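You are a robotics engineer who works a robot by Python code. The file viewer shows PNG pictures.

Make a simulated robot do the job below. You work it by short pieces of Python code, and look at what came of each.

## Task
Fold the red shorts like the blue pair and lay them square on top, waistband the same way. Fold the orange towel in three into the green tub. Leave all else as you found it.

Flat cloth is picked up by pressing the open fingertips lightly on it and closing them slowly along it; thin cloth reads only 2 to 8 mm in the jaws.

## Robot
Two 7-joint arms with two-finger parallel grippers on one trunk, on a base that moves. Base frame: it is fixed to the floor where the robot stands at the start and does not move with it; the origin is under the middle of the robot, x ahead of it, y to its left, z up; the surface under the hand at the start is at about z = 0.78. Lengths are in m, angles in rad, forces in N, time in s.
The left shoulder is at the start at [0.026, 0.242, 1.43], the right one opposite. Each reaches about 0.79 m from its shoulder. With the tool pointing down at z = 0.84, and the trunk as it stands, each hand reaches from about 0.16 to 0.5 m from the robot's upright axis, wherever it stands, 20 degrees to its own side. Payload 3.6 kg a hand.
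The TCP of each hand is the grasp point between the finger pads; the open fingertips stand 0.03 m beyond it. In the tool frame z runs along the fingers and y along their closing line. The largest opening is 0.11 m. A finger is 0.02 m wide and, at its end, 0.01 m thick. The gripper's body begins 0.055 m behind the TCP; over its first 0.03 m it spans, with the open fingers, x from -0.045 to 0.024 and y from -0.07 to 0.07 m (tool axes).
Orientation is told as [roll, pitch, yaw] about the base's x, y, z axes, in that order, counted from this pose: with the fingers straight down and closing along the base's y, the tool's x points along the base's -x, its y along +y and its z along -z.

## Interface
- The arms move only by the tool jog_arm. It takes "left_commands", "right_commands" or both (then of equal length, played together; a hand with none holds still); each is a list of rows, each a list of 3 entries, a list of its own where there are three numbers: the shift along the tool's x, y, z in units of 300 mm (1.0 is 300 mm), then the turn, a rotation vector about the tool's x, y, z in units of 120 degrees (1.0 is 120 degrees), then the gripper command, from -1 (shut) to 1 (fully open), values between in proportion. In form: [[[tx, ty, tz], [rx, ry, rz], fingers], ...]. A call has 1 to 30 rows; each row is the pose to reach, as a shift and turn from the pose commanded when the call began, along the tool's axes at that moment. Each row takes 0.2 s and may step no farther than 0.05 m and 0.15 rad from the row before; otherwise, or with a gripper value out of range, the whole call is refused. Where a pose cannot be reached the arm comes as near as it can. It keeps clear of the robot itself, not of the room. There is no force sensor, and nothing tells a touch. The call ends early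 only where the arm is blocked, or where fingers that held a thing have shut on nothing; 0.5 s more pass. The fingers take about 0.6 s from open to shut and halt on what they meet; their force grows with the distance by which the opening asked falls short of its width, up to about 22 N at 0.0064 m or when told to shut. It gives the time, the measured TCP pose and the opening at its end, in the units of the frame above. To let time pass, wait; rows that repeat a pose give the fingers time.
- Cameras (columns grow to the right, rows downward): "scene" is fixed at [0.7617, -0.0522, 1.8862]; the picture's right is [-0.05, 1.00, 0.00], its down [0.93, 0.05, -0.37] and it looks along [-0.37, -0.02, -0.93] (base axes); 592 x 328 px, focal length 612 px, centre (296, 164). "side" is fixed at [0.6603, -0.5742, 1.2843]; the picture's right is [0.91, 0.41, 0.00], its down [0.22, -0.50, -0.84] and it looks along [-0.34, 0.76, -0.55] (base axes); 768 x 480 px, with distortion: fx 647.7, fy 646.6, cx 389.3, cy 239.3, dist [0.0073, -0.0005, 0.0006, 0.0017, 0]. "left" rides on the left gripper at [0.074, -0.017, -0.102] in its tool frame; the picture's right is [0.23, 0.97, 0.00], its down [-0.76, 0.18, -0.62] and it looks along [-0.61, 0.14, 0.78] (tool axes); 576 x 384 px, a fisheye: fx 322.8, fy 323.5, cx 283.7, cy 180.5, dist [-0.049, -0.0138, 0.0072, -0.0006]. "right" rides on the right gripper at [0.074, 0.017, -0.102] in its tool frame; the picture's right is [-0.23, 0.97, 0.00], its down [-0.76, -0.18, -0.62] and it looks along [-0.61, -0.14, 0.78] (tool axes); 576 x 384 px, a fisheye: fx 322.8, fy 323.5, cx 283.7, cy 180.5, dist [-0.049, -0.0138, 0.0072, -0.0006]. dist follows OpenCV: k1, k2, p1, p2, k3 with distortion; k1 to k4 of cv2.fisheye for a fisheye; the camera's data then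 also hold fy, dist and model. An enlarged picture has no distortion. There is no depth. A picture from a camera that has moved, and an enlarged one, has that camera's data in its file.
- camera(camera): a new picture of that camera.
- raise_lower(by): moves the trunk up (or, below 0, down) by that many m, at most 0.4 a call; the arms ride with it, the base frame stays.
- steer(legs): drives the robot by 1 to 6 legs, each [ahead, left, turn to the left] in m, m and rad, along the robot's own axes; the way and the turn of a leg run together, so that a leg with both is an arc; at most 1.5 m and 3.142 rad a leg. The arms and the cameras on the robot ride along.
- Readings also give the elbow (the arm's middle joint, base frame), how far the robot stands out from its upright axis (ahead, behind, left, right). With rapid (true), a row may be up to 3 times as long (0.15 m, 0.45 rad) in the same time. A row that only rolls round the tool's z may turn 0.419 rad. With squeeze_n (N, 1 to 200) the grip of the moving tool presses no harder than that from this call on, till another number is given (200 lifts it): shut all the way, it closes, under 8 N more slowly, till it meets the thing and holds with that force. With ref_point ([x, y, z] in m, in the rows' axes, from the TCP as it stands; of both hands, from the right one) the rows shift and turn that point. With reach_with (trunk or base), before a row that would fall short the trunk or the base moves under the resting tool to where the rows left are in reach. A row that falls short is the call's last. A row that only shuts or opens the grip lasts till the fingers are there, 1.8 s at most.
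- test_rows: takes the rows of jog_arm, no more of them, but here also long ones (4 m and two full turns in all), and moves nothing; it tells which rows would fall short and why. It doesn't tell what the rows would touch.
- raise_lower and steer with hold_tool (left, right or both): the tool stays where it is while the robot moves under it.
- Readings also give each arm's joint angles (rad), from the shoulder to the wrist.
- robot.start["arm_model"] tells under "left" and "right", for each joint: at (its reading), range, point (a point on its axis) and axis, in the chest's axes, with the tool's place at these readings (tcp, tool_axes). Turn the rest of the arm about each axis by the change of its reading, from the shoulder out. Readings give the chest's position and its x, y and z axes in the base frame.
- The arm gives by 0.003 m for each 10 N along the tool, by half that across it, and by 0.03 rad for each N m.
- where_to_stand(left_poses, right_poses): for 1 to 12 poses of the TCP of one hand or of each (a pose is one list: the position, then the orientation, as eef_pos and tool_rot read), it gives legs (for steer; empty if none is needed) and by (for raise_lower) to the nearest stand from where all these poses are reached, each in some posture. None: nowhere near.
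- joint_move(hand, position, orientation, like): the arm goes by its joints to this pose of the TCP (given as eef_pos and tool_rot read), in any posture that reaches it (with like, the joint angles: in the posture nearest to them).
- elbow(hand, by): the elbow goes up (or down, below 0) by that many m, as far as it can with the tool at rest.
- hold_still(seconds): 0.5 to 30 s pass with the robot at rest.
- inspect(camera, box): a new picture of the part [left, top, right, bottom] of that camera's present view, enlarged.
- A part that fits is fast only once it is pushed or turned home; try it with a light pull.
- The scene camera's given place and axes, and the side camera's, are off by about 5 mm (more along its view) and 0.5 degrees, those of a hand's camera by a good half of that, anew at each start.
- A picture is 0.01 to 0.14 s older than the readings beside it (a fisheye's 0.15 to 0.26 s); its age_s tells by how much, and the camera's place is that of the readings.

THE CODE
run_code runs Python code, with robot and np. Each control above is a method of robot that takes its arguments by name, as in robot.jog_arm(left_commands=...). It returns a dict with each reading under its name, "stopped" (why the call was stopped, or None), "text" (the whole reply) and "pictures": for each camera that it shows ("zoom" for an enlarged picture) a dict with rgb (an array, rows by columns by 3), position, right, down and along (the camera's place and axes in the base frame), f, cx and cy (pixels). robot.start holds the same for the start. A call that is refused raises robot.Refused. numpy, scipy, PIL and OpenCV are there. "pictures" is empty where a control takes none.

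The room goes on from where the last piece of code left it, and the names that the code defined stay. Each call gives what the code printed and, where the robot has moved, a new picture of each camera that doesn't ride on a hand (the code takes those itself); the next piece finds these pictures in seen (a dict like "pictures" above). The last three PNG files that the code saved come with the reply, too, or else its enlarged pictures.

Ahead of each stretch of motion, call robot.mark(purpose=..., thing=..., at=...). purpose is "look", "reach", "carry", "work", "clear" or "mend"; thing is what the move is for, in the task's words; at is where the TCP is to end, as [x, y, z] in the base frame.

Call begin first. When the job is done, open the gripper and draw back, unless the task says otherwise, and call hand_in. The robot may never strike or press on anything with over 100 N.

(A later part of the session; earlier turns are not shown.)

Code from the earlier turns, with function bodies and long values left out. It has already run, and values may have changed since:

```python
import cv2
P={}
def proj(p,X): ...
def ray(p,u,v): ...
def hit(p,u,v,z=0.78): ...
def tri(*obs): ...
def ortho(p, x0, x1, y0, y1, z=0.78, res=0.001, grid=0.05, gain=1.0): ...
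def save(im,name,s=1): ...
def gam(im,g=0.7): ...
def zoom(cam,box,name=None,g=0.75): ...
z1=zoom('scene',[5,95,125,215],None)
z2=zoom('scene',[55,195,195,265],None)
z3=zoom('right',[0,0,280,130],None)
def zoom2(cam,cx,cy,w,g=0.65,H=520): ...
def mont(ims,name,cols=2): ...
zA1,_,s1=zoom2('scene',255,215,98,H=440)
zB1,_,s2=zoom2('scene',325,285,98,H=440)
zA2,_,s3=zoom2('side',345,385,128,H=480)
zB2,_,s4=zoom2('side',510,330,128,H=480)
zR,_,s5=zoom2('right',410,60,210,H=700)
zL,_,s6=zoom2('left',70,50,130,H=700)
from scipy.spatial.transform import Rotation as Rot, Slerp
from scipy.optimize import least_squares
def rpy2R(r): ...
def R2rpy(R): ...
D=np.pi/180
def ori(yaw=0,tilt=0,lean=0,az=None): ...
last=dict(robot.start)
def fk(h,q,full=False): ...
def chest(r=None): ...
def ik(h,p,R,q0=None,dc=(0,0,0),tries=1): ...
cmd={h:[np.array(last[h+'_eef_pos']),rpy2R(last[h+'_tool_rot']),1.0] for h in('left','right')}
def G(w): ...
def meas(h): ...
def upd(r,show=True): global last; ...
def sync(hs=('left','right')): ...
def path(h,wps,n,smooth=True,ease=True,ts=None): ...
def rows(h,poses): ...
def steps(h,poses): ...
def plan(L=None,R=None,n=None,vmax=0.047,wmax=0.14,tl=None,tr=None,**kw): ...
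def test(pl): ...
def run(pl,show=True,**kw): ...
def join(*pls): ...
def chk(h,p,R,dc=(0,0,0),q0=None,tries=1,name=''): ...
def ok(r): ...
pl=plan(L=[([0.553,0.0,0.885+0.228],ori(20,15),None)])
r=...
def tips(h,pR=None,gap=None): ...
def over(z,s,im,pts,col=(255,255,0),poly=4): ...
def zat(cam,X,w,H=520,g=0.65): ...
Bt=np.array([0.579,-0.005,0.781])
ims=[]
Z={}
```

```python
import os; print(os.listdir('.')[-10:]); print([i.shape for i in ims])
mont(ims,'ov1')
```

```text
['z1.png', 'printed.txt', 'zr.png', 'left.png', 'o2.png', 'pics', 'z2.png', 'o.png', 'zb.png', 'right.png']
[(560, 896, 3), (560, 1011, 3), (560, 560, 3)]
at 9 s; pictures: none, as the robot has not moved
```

View /workdir/runs/start0/ov1.png

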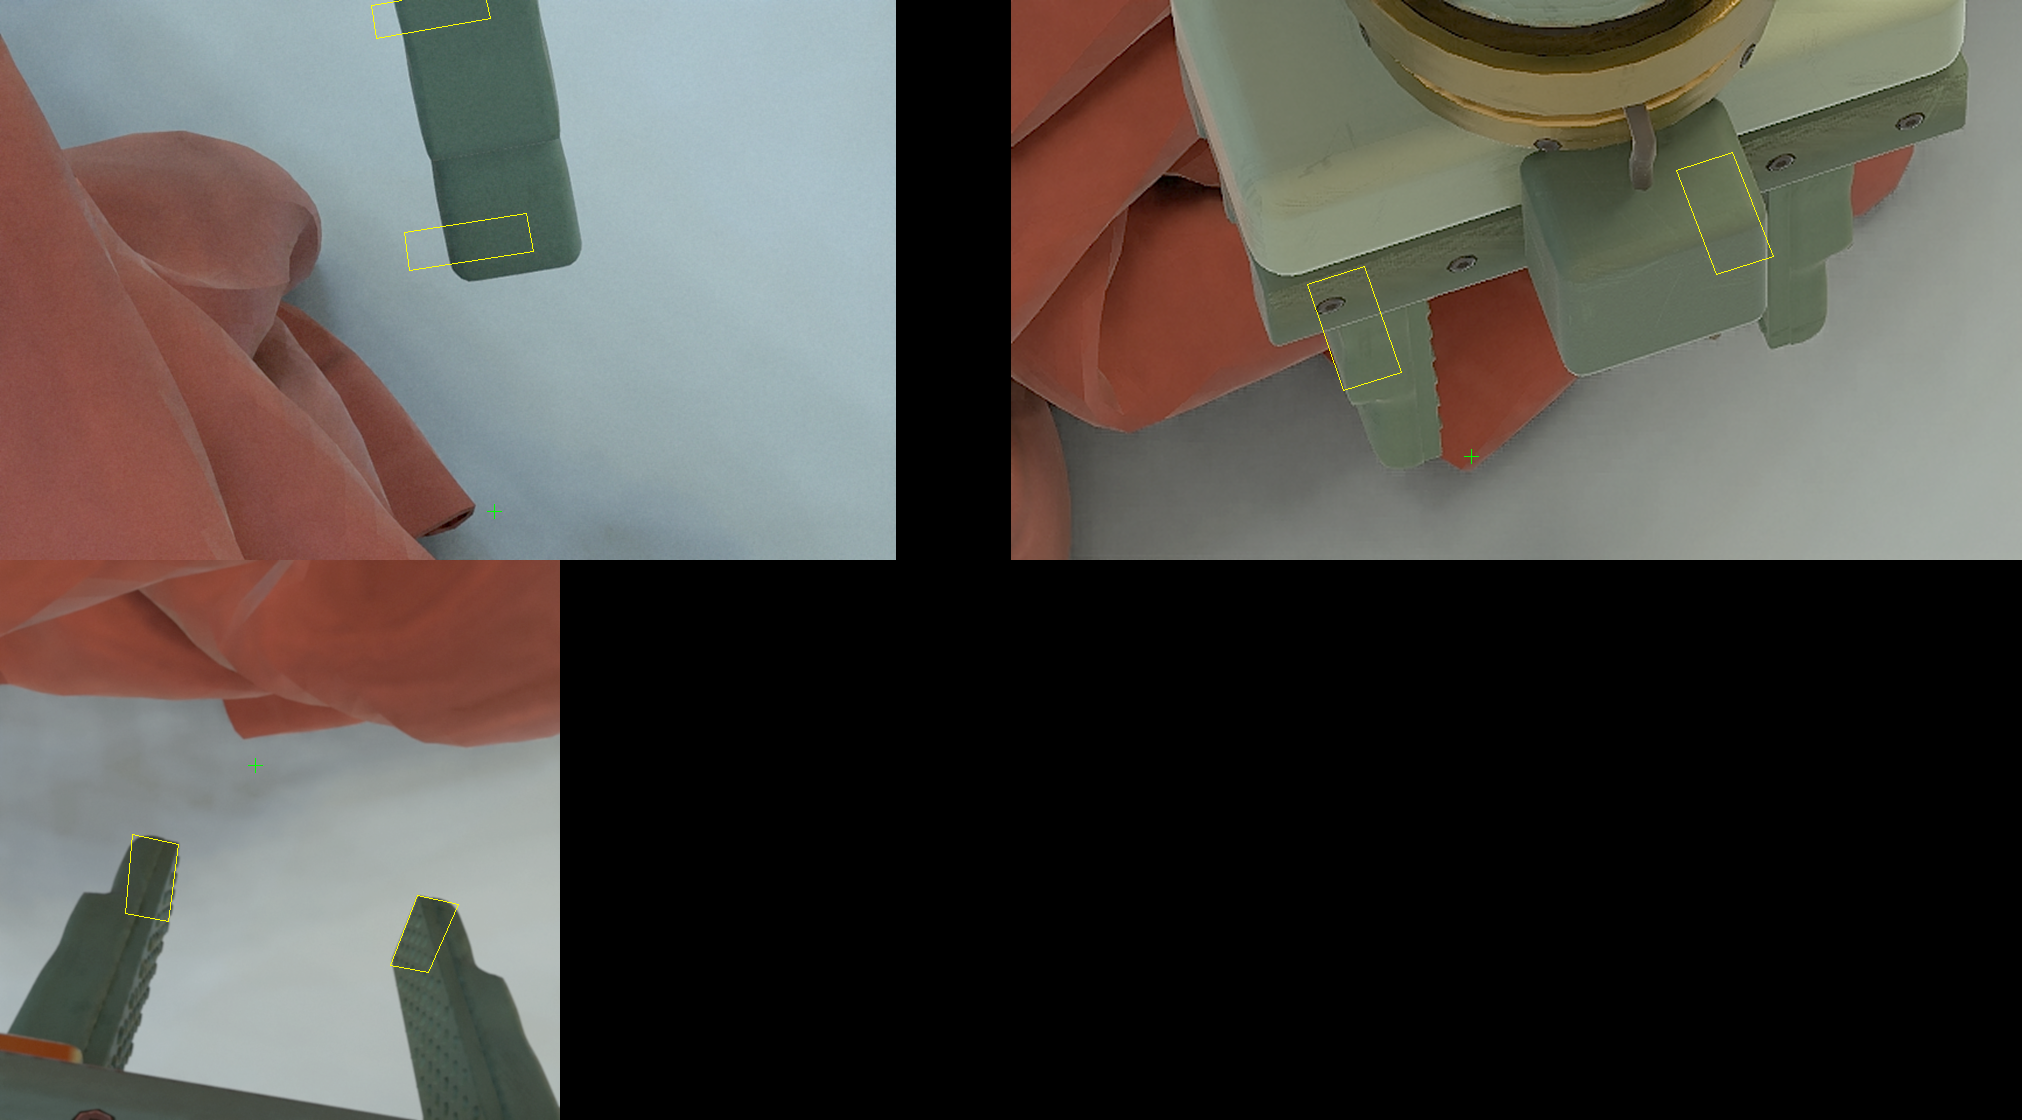

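```python
OBS=[]  # (cam, picture, u, v, known point or name)
tl=tips('left')
z,s=Z['scene']; OBS+=[('scene',z,(1442-1011)/s,458/s,tl[5]),('scene',z,(1768-1011)/s,349/s,tl[1])]
z,s=Z['side']; OBS+=[('side',z,457/s,283/s,tl[7]),('side',z,584/s,262/s,tl[6])]
z,s=Z['left']; OBS+=[('left',z,244/s,(738-560)/s,'B')]
OBS+=[('scene',zB1,414/(440/328),362/(440/328),'B'),('side',zB2,474,317,'B'),('right',zR,418/s5,358/s5,'B')]
OBS+=[('scene',zA1,195/(440/328),183/(440/328),'A'),('side',zA2,215,416,'A'),('right',zR,34/s5,93/s5,'A'),('left',zL,221/s6,308/s6,'A')]
OBS+=[('scene',z2,101/2,432/2,'b1'),('right',z3,758/2,812/2,'b1'),('scene',z2,1003/2,490/2,'b2'),('right',z3,1088/2,735/2,'b2'),('scene',z1,273/2,70/2,'b3'),('right',z3,39/2,120/2,'b3'),('scene',z1,120/2,596/2,'b4'),('right',z3,514/2,729/2,'b4'),('scene',z1,78/2,558/2,'b5'),('right',z3,465/2,710/2,'b5')]
tr=tips('right'); ims=[];Z2={}
for cam,X,w in(('side',tr[:4].mean(0),128),('scene',tr.mean(0),110)):
    z,im,s=zat(cam,X,w,H=440); Z2[cam]=(z,s)
    over(z,s,im,tr); ims.append(im)
    for k,(u,v) in enumerate(proj(z,tr)*s): cv2.putText(im,str(k),(int(u),int(v)),0,0.45,(255,255,0),1)
st=robot.start
t0=np.r_[tips('left',(np.array(st['left_eef_pos']),rpy2R(st['left_tool_rot'])),0.11),tips('right',(np.array(st['right_eef_pos']),rpy2R(st['right_tool_rot'])),0.11)]
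mont(ims,'z1')
im=cv2.resize(gam(st['pictures']['side']['rgb'])[110:330,240:480],None,fx=4,fy=4,interpolation=cv2.INTER_CUBIC)
uv=(proj(st['pictures']['side'],t0)-[240,110]+0.5)*4-0.5
for k in range(0,16,4): cv2.polylines(im,[uv[k:k+4].round().astype(np.int32)],True,(255,255,0),1)
for k,(u,v) in enumerate(uv): cv2.putText(im,str(k),(int(u),int(v)),0,0.35,(255,255,0),1)
save(im,'z2'); print(uv.round())
```

```text
[[742. 161.]
 [800. 172.]
 [810. 160.]
 [753. 150.]
 [604. 305.]
 [666. 319.]
 [653. 334.]
 [589. 320.]
 [459. 392.]
 [552. 412.]
 [573. 388.]
 [482. 368.]
 [159. 706.]
 [265. 736.]
 [233. 772.]
 [126. 741.]]
at 9 s; pictures: z1.png, z2.png
```

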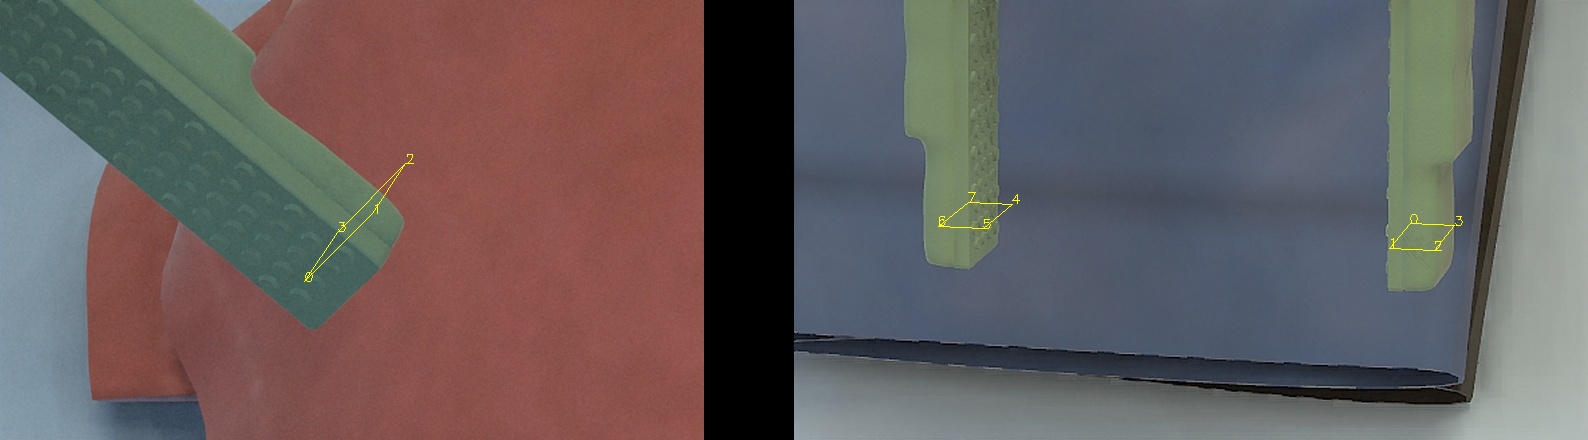

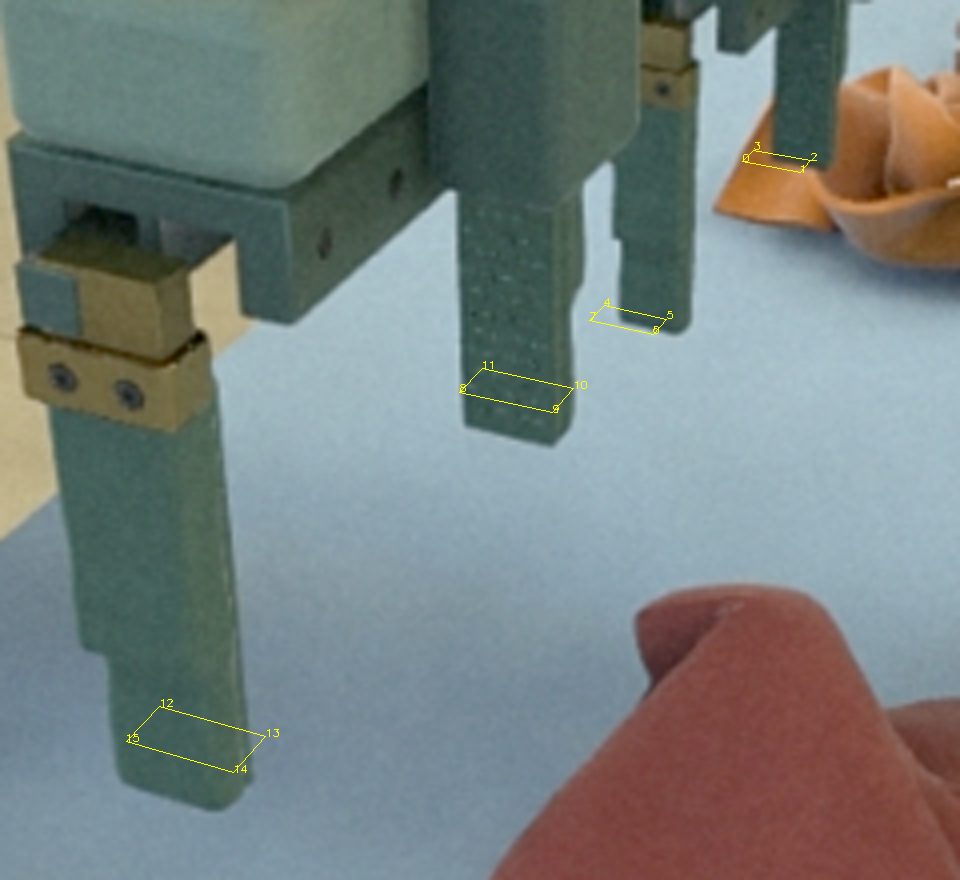

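```python
OB=[o+(('left' if not isinstance(o[4],str) else None),) for o in OBS]
z,s=Z2['side']; OB+=[('side',z,313/s,331/s,tr[0],'right'),('side',z,381/s,265/s,tr[1],'right')]
z,s=Z2['scene']; OB+=[('scene',z,(970-794)/s,269/s,tr[5],'right'),('scene',z,(1388-794)/s,290/s,tr[1],'right')]
ps0=st['pictures']['side']
for (u,v),k,h in(((774,160),0,'left'),((829,171),1,'left'),((682,338),6,'left'),((466,425),8,'right'),((555,446),9,'right'),((224,815),14,'right')):
    OB.append(('side',ps0,(u+0.5)/4-0.5+240,(v+0.5)/4-0.5+110,t0[k],h))
CAL={c:np.zeros(6) for c in('scene','side','left','right')}; ARM={'left':np.zeros(3),'right':np.zeros(3)}
def corr(p,cam,c=None,a=None):
    c=CAL[cam] if c is None else c
    M=np.stack([p['right'],p['down'],p['along']],1); M2=M@Rot.from_rotvec(c[3:]).as_matrix()
    q=dict(p); q['position']=p['position']+M@c[:3]
    if cam in ARM: q['position']=q['position']+(ARM[cam] if a is None else a[cam])
    q['right'],q['down'],q['along']=M2.T; return q
def fit():
    names=sorted({o[4] for o in OB if isinstance(o[4],str)})
    X0=np.array([tri(*[(o[1],o[2],o[3]) for o in OB if isinstance(o[4],str) and o[4]==n])[0] for n in names])
    cams=list(CAL)
    def un(x): return {c:x[6*i:6*i+6] for i,c in enumerate(cams)},{'left':x[24:27],'right':x[27:30]},dict(zip(names,x[30:].reshape(-1,3)))
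    def f(x):
        C,A,X=un(x); res=[]
        for cam,p,u,v,k,h in OB:
            q=corr(p,cam,C[cam],A); W=X[k] if isinstance(k,str) else k+A[h]
            res+=list((proj(q,W)-[u,v])/q['f']*np.linalg.norm(W-q['position'])/0.0015)
        for c in cams:
            sp,sr=(0.005,0.5*D) if c in('scene','side') else (0.002,0.3*D)
            res+=list(C[c][:3]/(np.array([1,1,1.8])*sp))+list(C[c][3:]/sr)
        res+=list(A['left']/0.002)+list(A['right']/0.002)
        return np.array(res)
    s=least_squares(f,np.r_[np.zeros(30),X0.ravel()],x_scale=0.005)
    C,A,X=un(s.x); CAL.update(C); ARM.update(A)
    print({c:(np.round(C[c][:3]*1000,1),np.round(C[c][3:]/D,2)) for c in C},A); print({k:v.round(4) for k,v in X.items()}); print('res mm',np.round(s.fun[:2*len(OB)]*1.5,1))
    return X
X=fit()
```

```text
{'scene': (array([-2.6, -1. , 10.8]), array([ 0.46, -0.05,  0.03])), 'side': (array([ 0.7, -5.1,  3. ]), array([-0.17, -0.48, -0.19])), 'left': (array([0.2, 0.4, 0.5]), array([-0.06,  0.06, -0.12])), 'right': (array([-2.1, -0. ,  1.1]), array([-0.04, -0.4 , -0.13]))} {'left': array([0.0017, 0.0026, 0.0014]), 'right': array([-0.0012, -0.0028, -0.0016])}
{'A': array([ 0.4081, -0.197 ,  0.7868]), 'B': array([ 0.5706, -0.0107,  0.7899]), 'b1': array([ 0.4892, -0.4835,  0.8006]), 'b2': array([ 0.4917, -0.2903,  0.7993]), 'b3': array([ 0.2213, -0.5683,  0.8041]), 'b4': array([ 0.4203, -0.5823,  0.7977]), 'b5': array([ 0.4067, -0.6006,  0.7961])}
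res mm [ 0.1 -0.7 -1.   0.8  0.2 -0.3 -0.2  0.1  0.2 -0.4  0.1 -0.2  0.7 -0.6 -0.5 -0.   0.5 -0.5 -0.2  0.4 -0.1 -0.  -0.1  0.3  0.3  0.3 -0.4  0.  -0.2 -0.   0.2
 -0.1  0.  -0.4  0.   0.1  0.2  0.3 -0.2 -0.   0.   0.  -0.  -0.  -0.7  0.2 -0.7  0.2  0.8  0.3 -1.1  0.  -0.9  0.7  0.   0.8 -0.1 -0.6 -0.1 -0.7  0.6 -0.5
  1.4 -0.2]
at 9 s; pictures: none, as the robot has not moved
```

```python
def tcp_at(tipxy,R,ztip):
    """TCP so that the fingertips' middle is over tipxy and their lowest edge at ztip"""
    low=0.01*abs(R[2,0])
    return np.array([tipxy[0],tipxy[1],ztip+low])-0.03*R[:,2]
Rg=ori(20,15)
pg=tcp_at([0.555,-0.009],Rg,0.778)
print(pg)
robot.mark(purpose='reach',thing='red shorts, waistband corner',at=list(pg))
pl=plan(L=[(pg+[0.004,0.001,0.025],Rg,None),(pg,Rg,None)],n=6,tl=[1,2])
run(pl)
ims=[]
for cam,X_,w in(('side',[0.56,0,0.80],128),('left',[0.56,-0.01,0.79],230)):
    z,im,s=zat(cam,X_,w,H=560); ims.append(im)
save(np.hstack(ims),'z1')
```

```text
[ 0.5477 -0.0117  0.8096]
t 10.5 stopped None base [0.0027, -0.0013, -0.002] chest [0.0554, -0.0, 1.1794]
  left [ 0.5482 -0.0115  0.8118] rot [  0.1 -15.2  20.1] gap 0.055 err mm [0.5 0.2 2.2] deg 0.3 q [ 0.86 -0.19 -0.73  1.14  0.79 -2.05  1.77] elb [0.287, 0.1632, 0.96]
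  right [ 0.479  -0.3206  0.9514] rot [ -0.2 -58.4   0.2] gap 0.0899 err mm [-0.2  0.  -0.4] deg 0.0 q [ 0.22 -0.14  0.4   2.36  2.86  1.71  2.23] elb [0.1228, -0.208, 0.8689]
at 11 s; pictures: scene, side, z1.png
```

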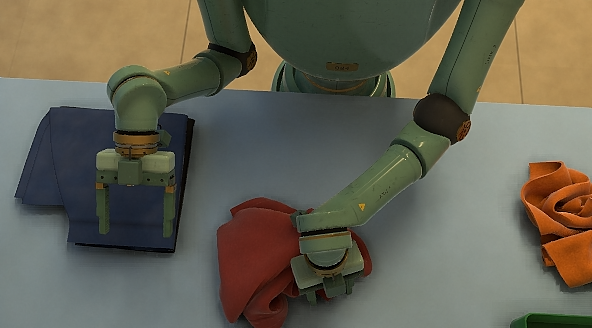

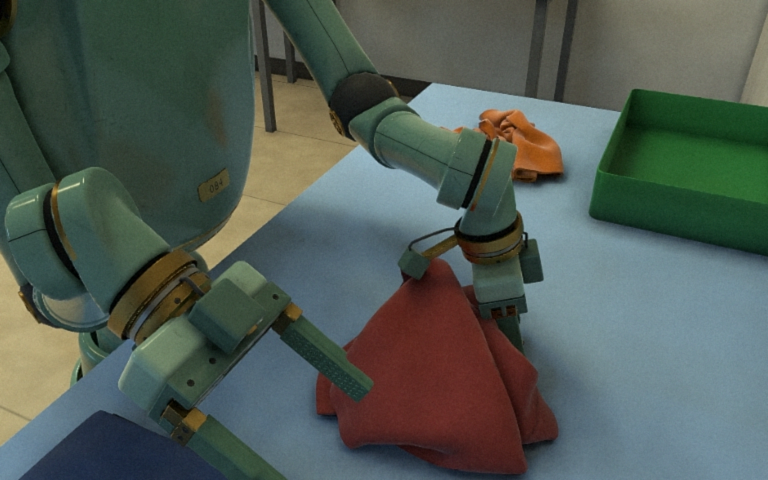

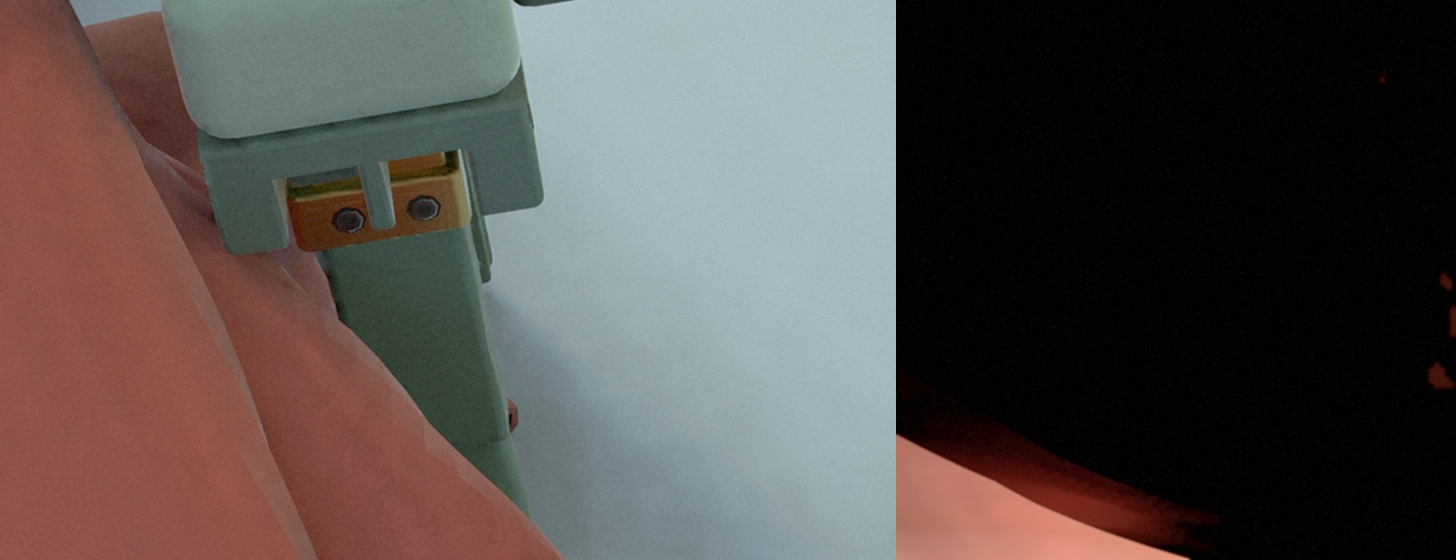

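```python
def pinch(hs,n=6,dz=0.0,w0=None):
    pl={}
    for h in hs:
        p,R,g=cmd[h]
        pl[h]=[(p+[0,0,dz],R,g+(-1-g)*min(1,(i+1)/n)) for i in range(n+1)]
    return run(pl)
pinch(['left'],dz=0.001)
z,im,s=zat('scene',[0.555,-0.01,0.80],100,H=440); ims=[im]
robot.mark(purpose='work',thing='red shorts, lift by the waistband corner',at=[0.55,0.0,0.95])
pl=plan(L=[([0.56,0.005,0.85],ori(20,18),None),([0.555,0.03,0.95],ori(15,35),None)],n=7)
run(pl)
z,im,s=zat('side',cmd['left'][0]-[0,0,0.05],260,H=440); ims.append(im)
save(np.hstack(ims),'z1')
```

```text
t 13.1 stopped None base [0.0027, -0.0013, -0.002] chest [0.0558, -0.0, 1.1792]
  left [ 0.5477 -0.0118  0.8109] rot [  0.3 -14.8  20.1] gap 0.0106 err mm [-0.  -0.1  0.3] deg 0.4 q [ 0.86 -0.2  -0.72  1.14  0.79 -2.06  1.77] elb [0.2871, 0.162, 0.9601]
  right [ 0.4793 -0.3206  0.9511] rot [ -0.2 -58.4   0.2] gap 0.0899 err mm [ 0.1  0.  -0.7] deg 0.0 q [ 0.22 -0.14  0.4   2.36  2.86  1.71  2.23] elb [0.1231, -0.208, 0.8679]
t 15.0 stopped None base [0.0027, -0.0013, -0.002] chest [0.0562, -0.0, 1.1789]
  left [0.5554 0.0303 0.9489] rot [  0.2 -35.   15.1] gap 0.0106 err mm [ 0.4  0.3 -1.1] deg 0.3 q [ 0.84 -0.12 -0.7   1.65  0.78 -2.43  1.81] elb [0.288, 0.187, 0.953]
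  right [ 0.4795 -0.3205  0.9509] rot [ -0.2 -58.4   0.2] gap 0.0899 err mm [ 0.3  0.1 -0.9] deg 0.0 q [ 0.22 -0.14  0.4   2.36  2.86  1.71  2.23] elb [0.1231, -0.208, 0.8679]
at 15 s; pictures: scene, side, z1.png
```

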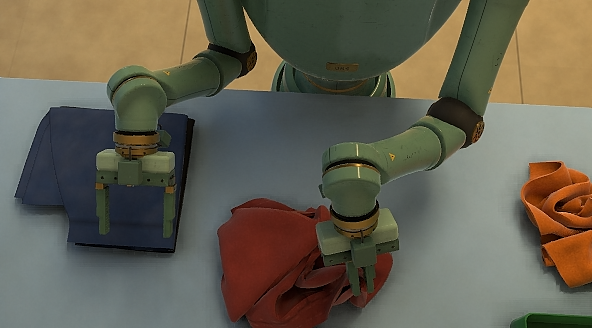

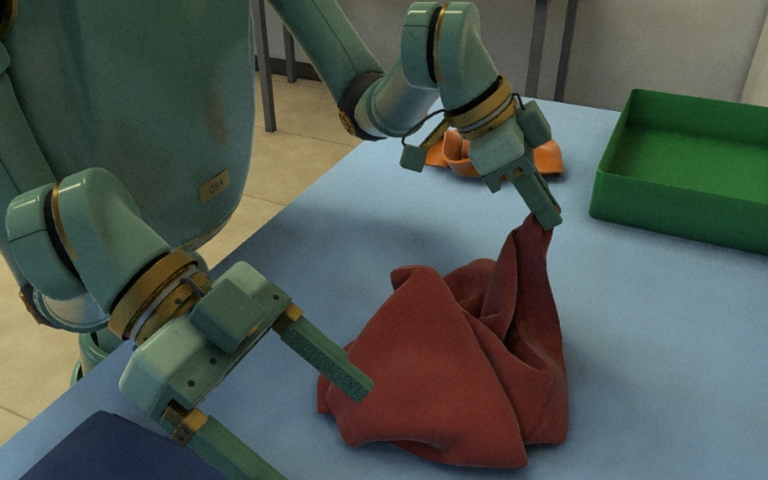

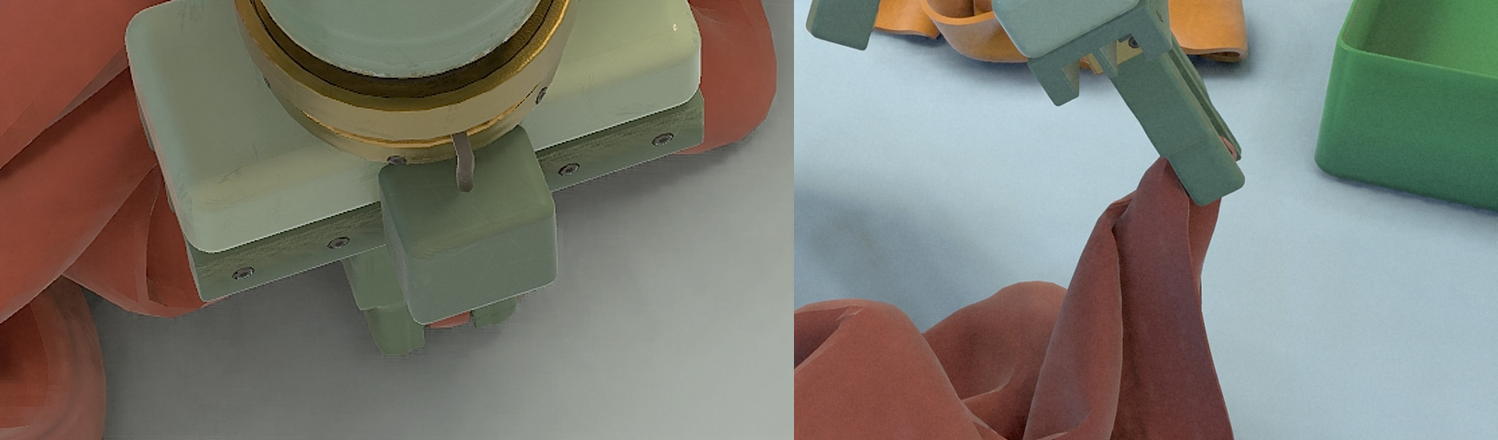

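```python
robot.mark(purpose='work',thing='red shorts, hang them out',at=[0.52,0.05,1.48])
pl=plan(L=[([0.54,0.04,1.15],ori(5,62),None),([0.52,0.05,1.48],ori(0,90),None)],vmax=0.04)
r=test(pl)
if ok(r):
    run(pl)
    P['right']=robot.camera(camera='right')['pictures']['right']; save(gam(P['right']['rgb']),'right',2)
```

```text
18 rows: every row is in reach
t 19.5 stopped None base [0.0027, -0.0013, -0.002] chest [0.0566, -0.0001, 1.1783]
  left [0.5204 0.0496 1.4793] rot [-13.8 -89.7  13.9] gap 0.0106 err mm [ 0.4 -0.4 -0.7] deg 0.3 q [ 1.84 -0.1  -0.54  1.69  0.85 -2.35  1.42] elb [0.38, 0.1969, 1.2371]
  right [ 0.4794 -0.3203  0.9507] rot [ -0.2 -58.4   0.2] gap 0.0899 err mm [ 0.2  0.3 -1.1] deg 0.0 q [ 0.22 -0.14  0.4   2.36  2.86  1.71  2.23] elb [0.1231, -0.208, 0.8679]
at 20 s; pictures: scene, side, right.png
```

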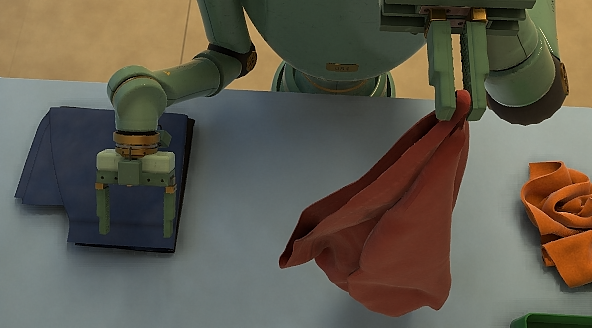

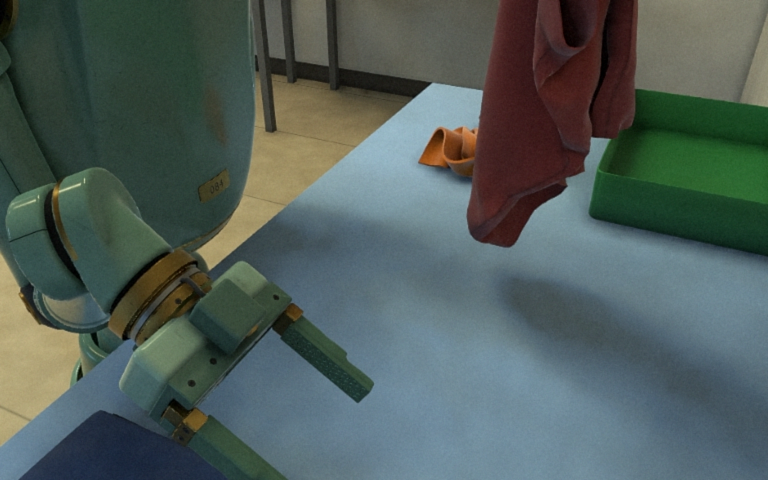

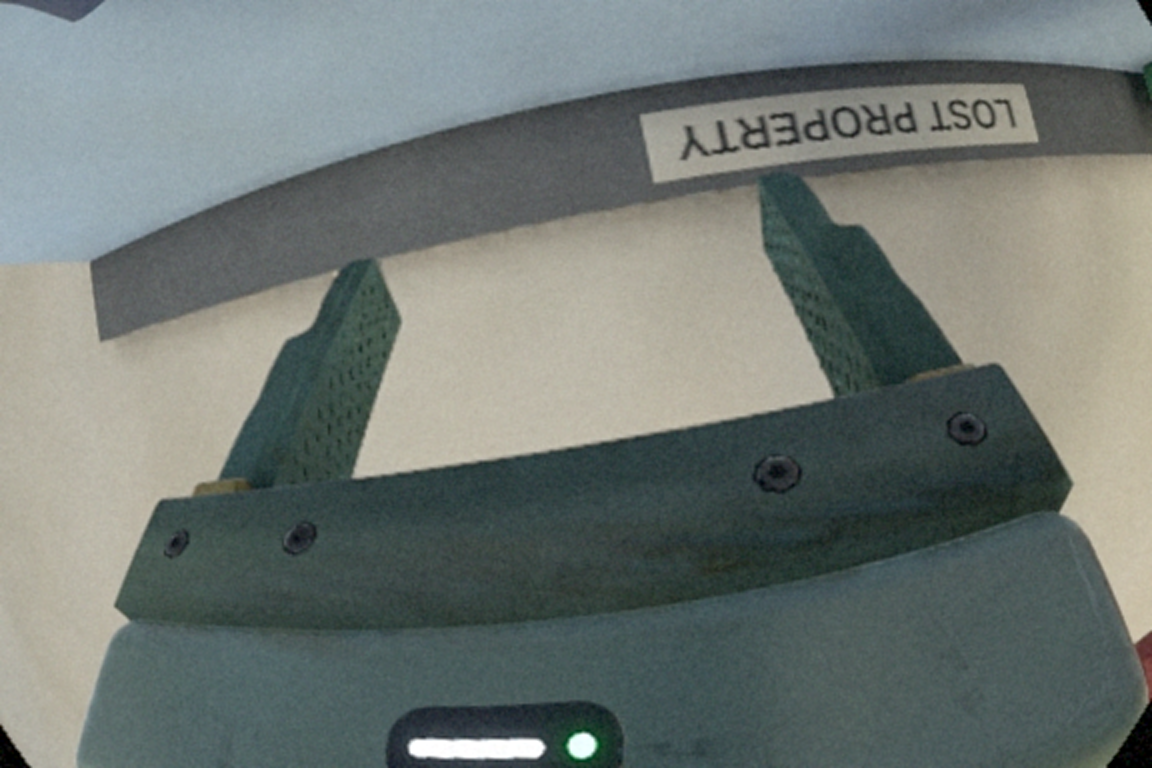

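```python
za,im1,sa=zoom2('scene',370,215,230,H=800); save(im1,'z1')
zb_,im2,sb=zoom2('side',555,125,400,H=900); save(im2,'z2')
P['left']=robot.camera(camera='left')['pictures']['left']; save(gam(P['left']['rgb']),'left',2)
```

```text
at 26 s; pictures: z1.png, z2.png, left.png
```

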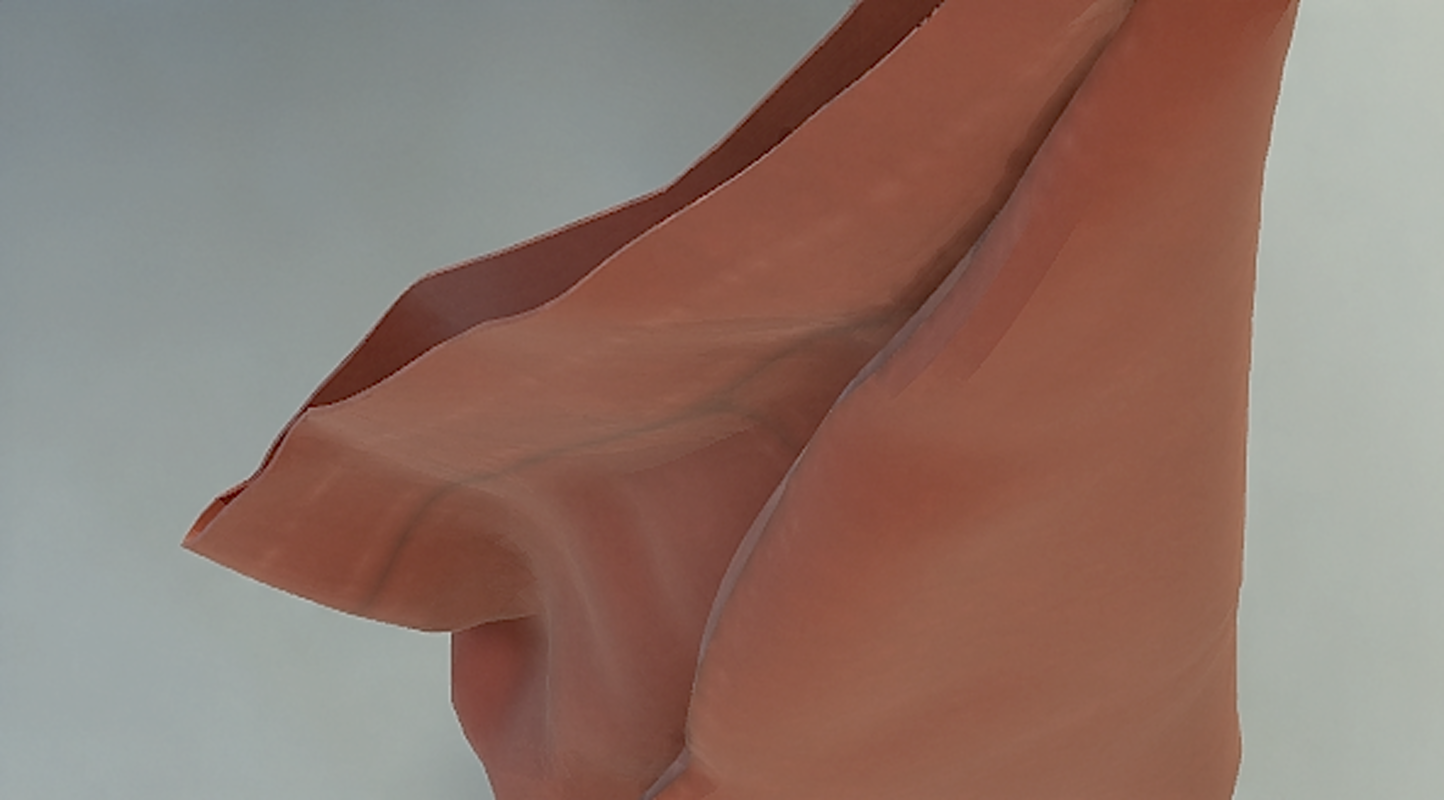

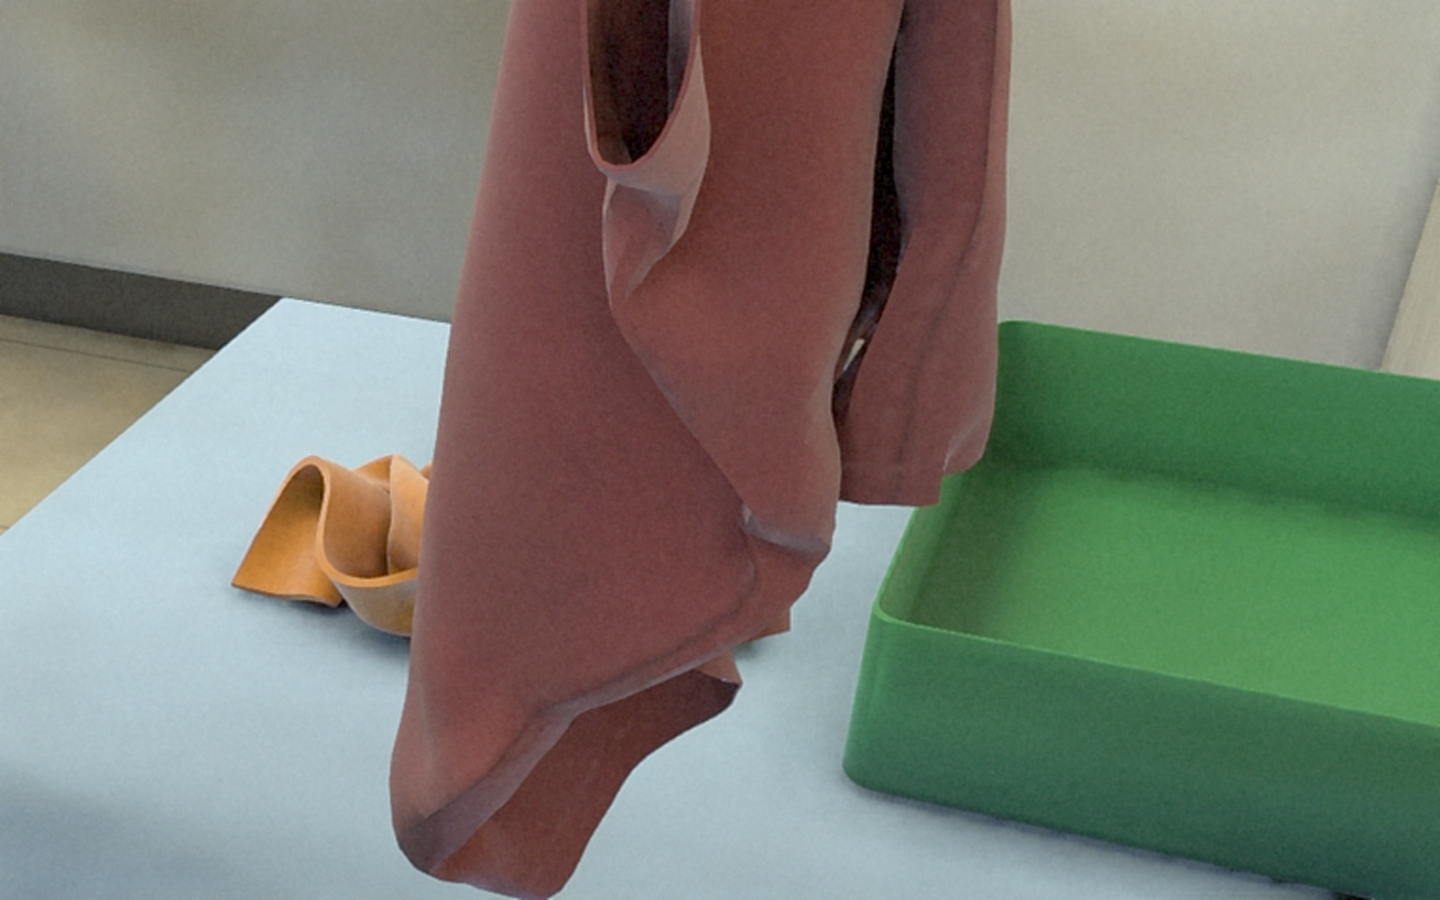

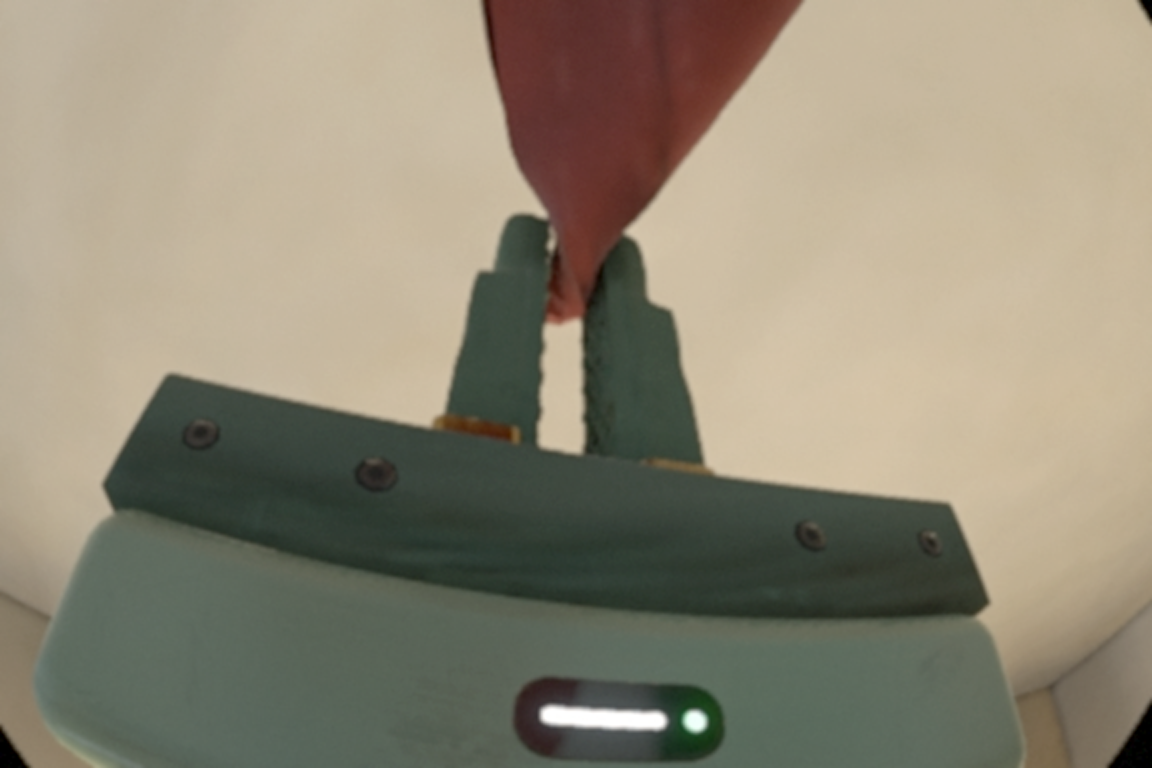

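```python
za,im1,sa=zoom2('scene',310,245,110,H=440)
zb_,im2,sb=zoom2('side',560,50,150,H=440)
save(np.hstack([im1,im2]),'z1')
print(tri((corr(za,'scene'),184*0+0,0),(corr(zb_,'side'),0,0))[0]*0)
for yaw,t in((90,90),(70,90),(70,70),(45,25)):
    p=[0.52,-0.08,1.12] if t>30 else [0.62,-0.15,0.82]
    chk('right',p,ori(yaw,t),name=f'{yaw} {t}')
    chk('right',p,ori(yaw,t),q0=[0.5,0,0.3,1.5,-0.5,-1.8,-0.5],name='   other')
```

```text
[ 0. -0.  0.]
90 90 right [ 0.52 -0.08  1.12] err 0.0503 q [ 0.99 -0.37  0.48  1.63  2.83  2.83  0.91] elbow [ 0.31 -0.14  1.  ]
   other right [ 0.52 -0.08  1.12] err 0.0001 q [ 0.81  0.04  0.05  1.66  2.26 -1.97 -0.18] elbow [ 0.29 -0.26  0.95]
70 90 right [ 0.52 -0.08  1.12] err 0.044 q [ 0.9  -0.37  0.46  1.89  2.83  2.83  1.07] elbow [ 0.3  -0.14  0.98]
   other right [ 0.52 -0.08  1.12] err 0.0001 q [ 0.66 -0.05  0.09  1.96  1.83 -1.75 -0.14] elbow [ 0.25 -0.23  0.92]
70 70 right [ 0.52 -0.08  1.12] err 0.0001 q [ 0.87 -0.32  0.27  1.96  2.83  2.7   1.3 ] elbow [ 0.29 -0.15  0.97]
   other right [ 0.52 -0.08  1.12] err 0.0001 q [ 0.83  0.17 -0.11  1.96  1.83 -1.9   0.19] elbow [ 0.29 -0.29  0.95]
45 25 right [ 0.62 -0.15  0.82] err 0.0 q [ 0.77 -0.09  0.01  1.24  2.77  1.86  1.83] elbow [ 0.28 -0.22  0.94]
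   other right [ 0.62 -0.15  0.82] err 0.0 q [ 0.84 -0.37  0.46  1.24  0.4  -1.87 -0.45] elbow [ 0.28 -0.14  0.96]
at 30 s; pictures: z1.png
```

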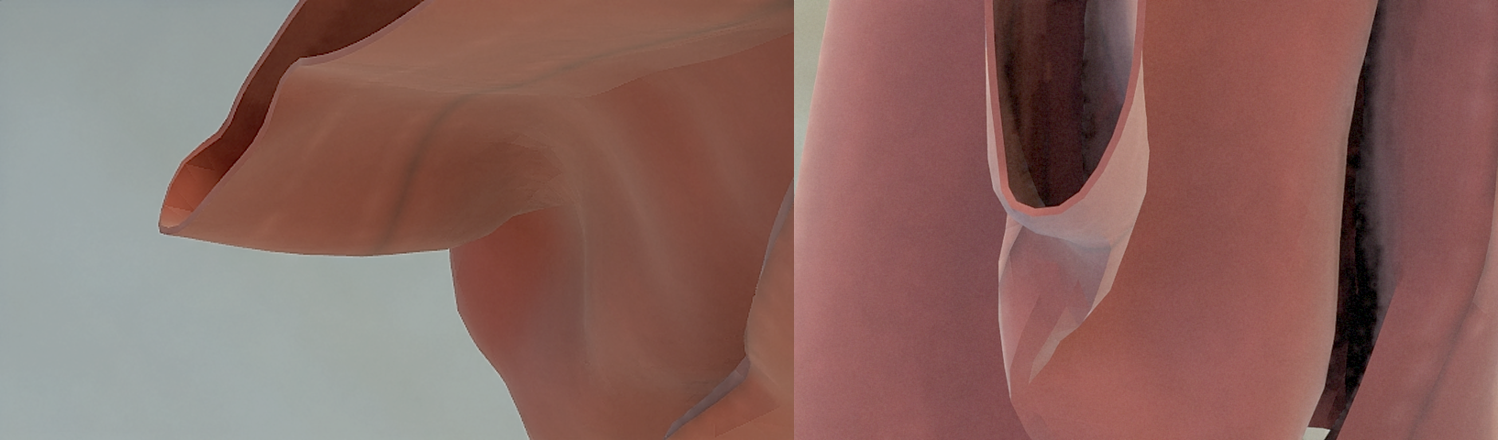

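```python
print(tri((corr(za,'scene'),161/sa,232/sa),(corr(zb_,'side'),(1035-794)/sb,214/sb)))
print(tri((corr(za,'scene'),380/sa,254/sa),(corr(zb_,'side'),(1075-794)/sb,243/sb)))
def redmask(im):
    f=im.astype(float); return (f[...,0]>1.35*f[...,1])&(f[...,0]>1.3*f[...,2])&(f[...,1]<1.35*f[...,2]+8)
for i in range(8):
    r=robot.camera(camera='scene'); p=r['pictures']['scene']; m=redmask(p['rgb'])[150:,230:]
    vv,uu=np.nonzero(cv2.morphologyEx(m.astype(np.uint8),cv2.MORPH_OPEN,np.ones((3,3)))); k=uu.min()
    print(r.get('time_s'),k+230,vv[uu<=k+1].mean()+150)
```

```text
(array([ 0.5619, -0.089 ,  1.1407]), [0.0036, 0.0036])
(array([ 0.5607, -0.0513,  1.1254]), [0.0029, 0.0029])
None 281 248.41666666666669
None 280 237.375
None 279 231.375
None 279 232.0
None 279 231.9
None 279 232.0
None 279 232.0
None 279 232.0
at 35 s; pictures: none, as the robot has not moved
```

```python
za,im1,sa=zoom2('scene',315,230,110,H=440)
zb_,im2,sb=zoom2('side',535,50,150,H=440)
save(np.hstack([im1,im2]),'z1')
```

```text
at 35 s; pictures: z1.png
```

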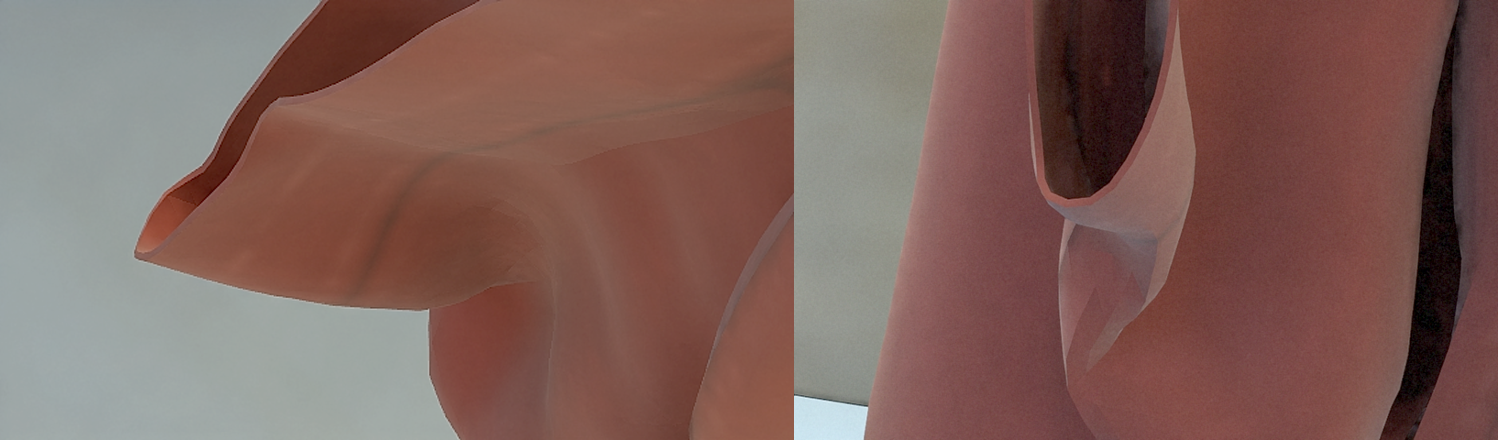

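```python
C0,e=tri((corr(za,'scene'),137/sa,257/sa),(corr(zb_,'side'),(1068-794)/sb,207/sb)); print(C0,e)
C1,e=tri((corr(za,'scene'),350/sa,303/sa),(corr(zb_,'side'),(1110-794)/sb,233/sb)); print(C1,e)
Rg=ori(80,85)
tipC=C0+[0.003,0.033,0.006]-ARM['right']
pg=tipC-0.03*Rg[:,2]; pre=pg-0.085*Rg[:,2]
q=chk('right',pre,Rg,q0=[0.7,0,0.1,1.7,1.9,-1.9,-0.1]); q2=chk('right',pg,Rg,q0=q)
c,Cc=chest(); q0=np.array(last['right_joint angles'])
for a in np.linspace(0,1,6): print((Cc@fk('right',q0+(q-q0)*a)[0]+c).round(3))
robot.mark(purpose='reach',thing='red shorts, other waistband corner',at=list(pg))
try:
    r=robot.joint_move(hand='right',position=list(map(float,pre)),orientation=list(map(float,R2rpy(Rg))),like=list(map(float,q)))
    cmd['right'][0],cmd['right'][1]=pre,Rg; upd(r)
    P['right']=robot.camera(camera='right')['pictures']['right']
    im=cv2.resize(gam(P['right']['rgb']),None,fx=2,fy=2); over(corr(P['right'],'right'),2,im,[C0,C1,tipC],(0,255,0),0); save(im,'right')
except robot.Refused as ex: print(ex)
```

```text
[ 0.5475 -0.0879  1.1399] [0.003, 0.003]
[ 0.5481 -0.0509  1.1248] [0.0047, 0.0047]
 right [ 0.532 -0.165  1.157] err 0.0 q [ 0.88  0.23  0.13  1.72  2.28 -1.98 -0.03] elbow [ 0.3  -0.32  0.97]
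 right [ 0.547 -0.082  1.15 ] err 0.0 q [ 0.89  0.04  0.05  1.71  2.04 -1.91 -0.08] elbow [ 0.31 -0.25  0.96]
[ 0.479 -0.32   0.951]
[ 0.534 -0.402  1.062]
[ 0.538 -0.393  1.201]
[ 0.516 -0.3    1.282]
[ 0.507 -0.194  1.258]
[ 0.532 -0.165  1.157]
t 40.1 stopped None base [0.0027, -0.0013, -0.002] chest [0.0566, -0.0002, 1.1788]
  left [0.5207 0.0494 1.479 ] rot [-88.  -90.   87.6] gap 0.0106 err mm [ 0.7 -0.6 -1. ] deg 0.4 q [ 1.84 -0.09 -0.55  1.7   0.85 -2.34  1.42] elb [0.3801, 0.198, 1.236]
  right [ 0.5317 -0.1648  1.1574] rot [  0.4 -85.   79.7] gap 0.0899 err mm [-0.2  0.1 -0.1] deg 0.1 q [ 0.88  0.22  0.14  1.72  2.29 -2.   -0.02] elb [0.298, -0.3151, 0.9682]
at 41 s; pictures: scene, side, right.png
```

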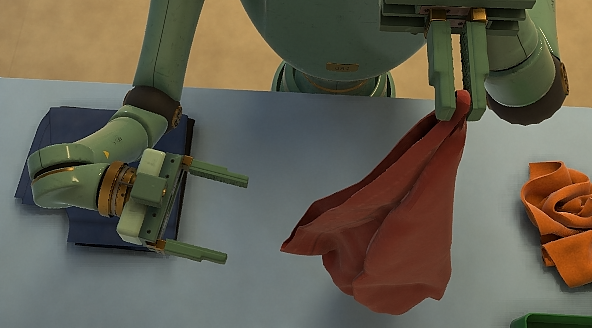

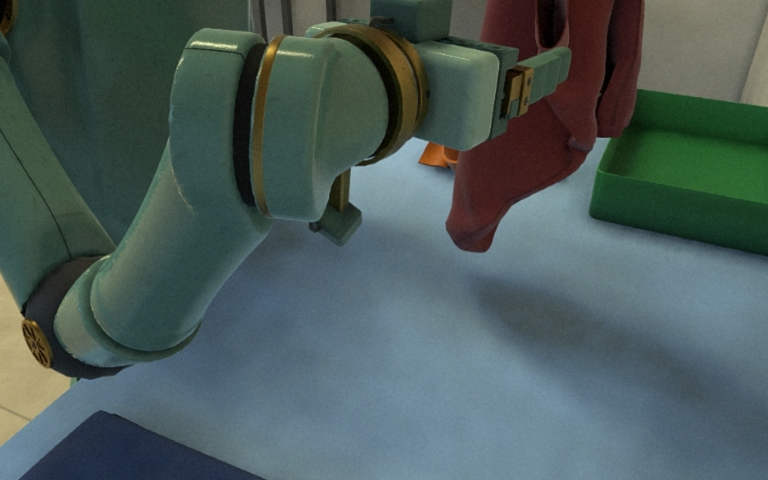

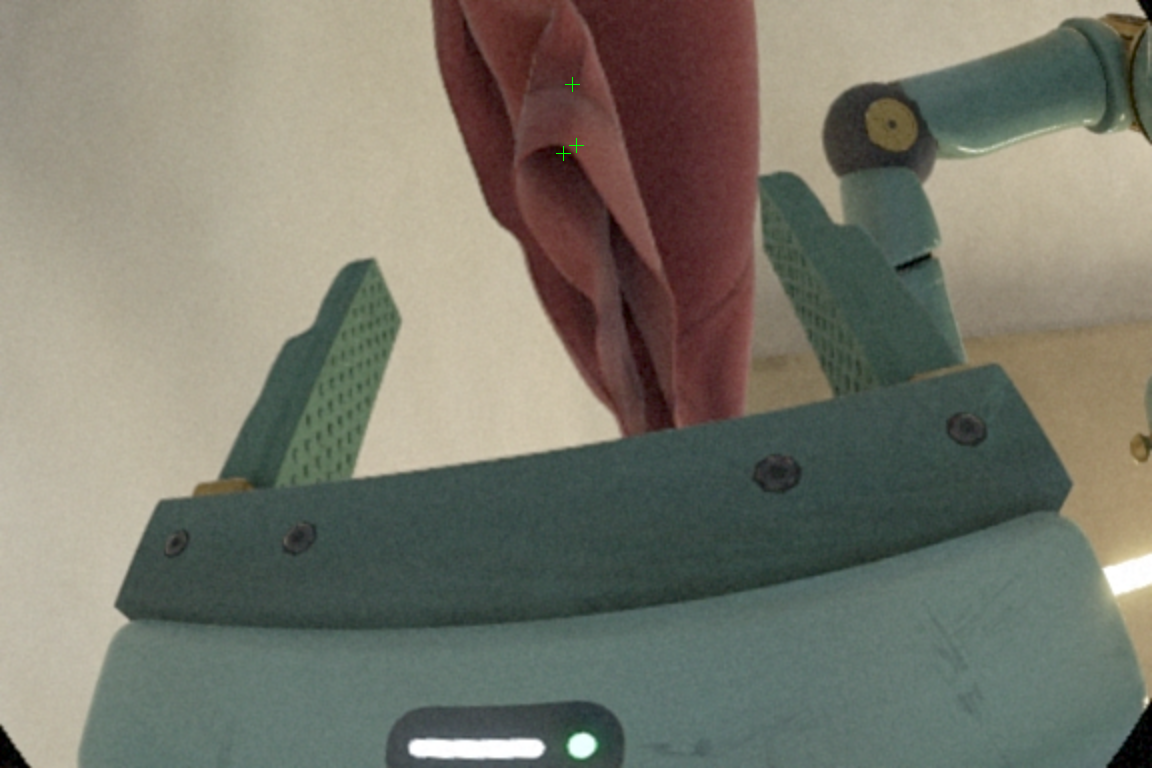

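```python
pl=plan(R=[(pg,Rg,G(0.06))],n=4)
pl['right']+=[(pg,Rg,g) for g in (G(0.04),G(0.02),-1,-1)]
run(pl)
P['right']=robot.camera(camera='right')['pictures']['right']; save(gam(P['right']['rgb']),'right',1.5)
def tipof(h,c=None):
    p,R=(c or cmd[h])[:2]; return p+0.022*R[:,2]
print(np.linalg.norm(tipof('left')-tipof('right')))
```

```text
t 49.1 stopped None base [0.0027, -0.0013, -0.002] chest [0.0567, -0.0002, 1.1787]
  left [0.5208 0.0495 1.479 ] rot [-83.8 -90.   83.4] gap 0.0106 err mm [ 0.8 -0.5 -1. ] deg 0.4 q [ 1.84 -0.09 -0.55  1.7   0.85 -2.34  1.42] elb [0.3801, 0.198, 1.236]
  right [ 0.5462 -0.0818  1.15  ] rot [ -1.9 -85.1  81.7] gap 0.0037 err mm [-0.4 -0.3 -0.1] deg 0.3 q [ 0.89  0.03  0.06  1.71  2.03 -1.92 -0.08] elb [0.3061, -0.252, 0.964]
0.3496956913444912
at 50 s; pictures: scene, side, right.png
```

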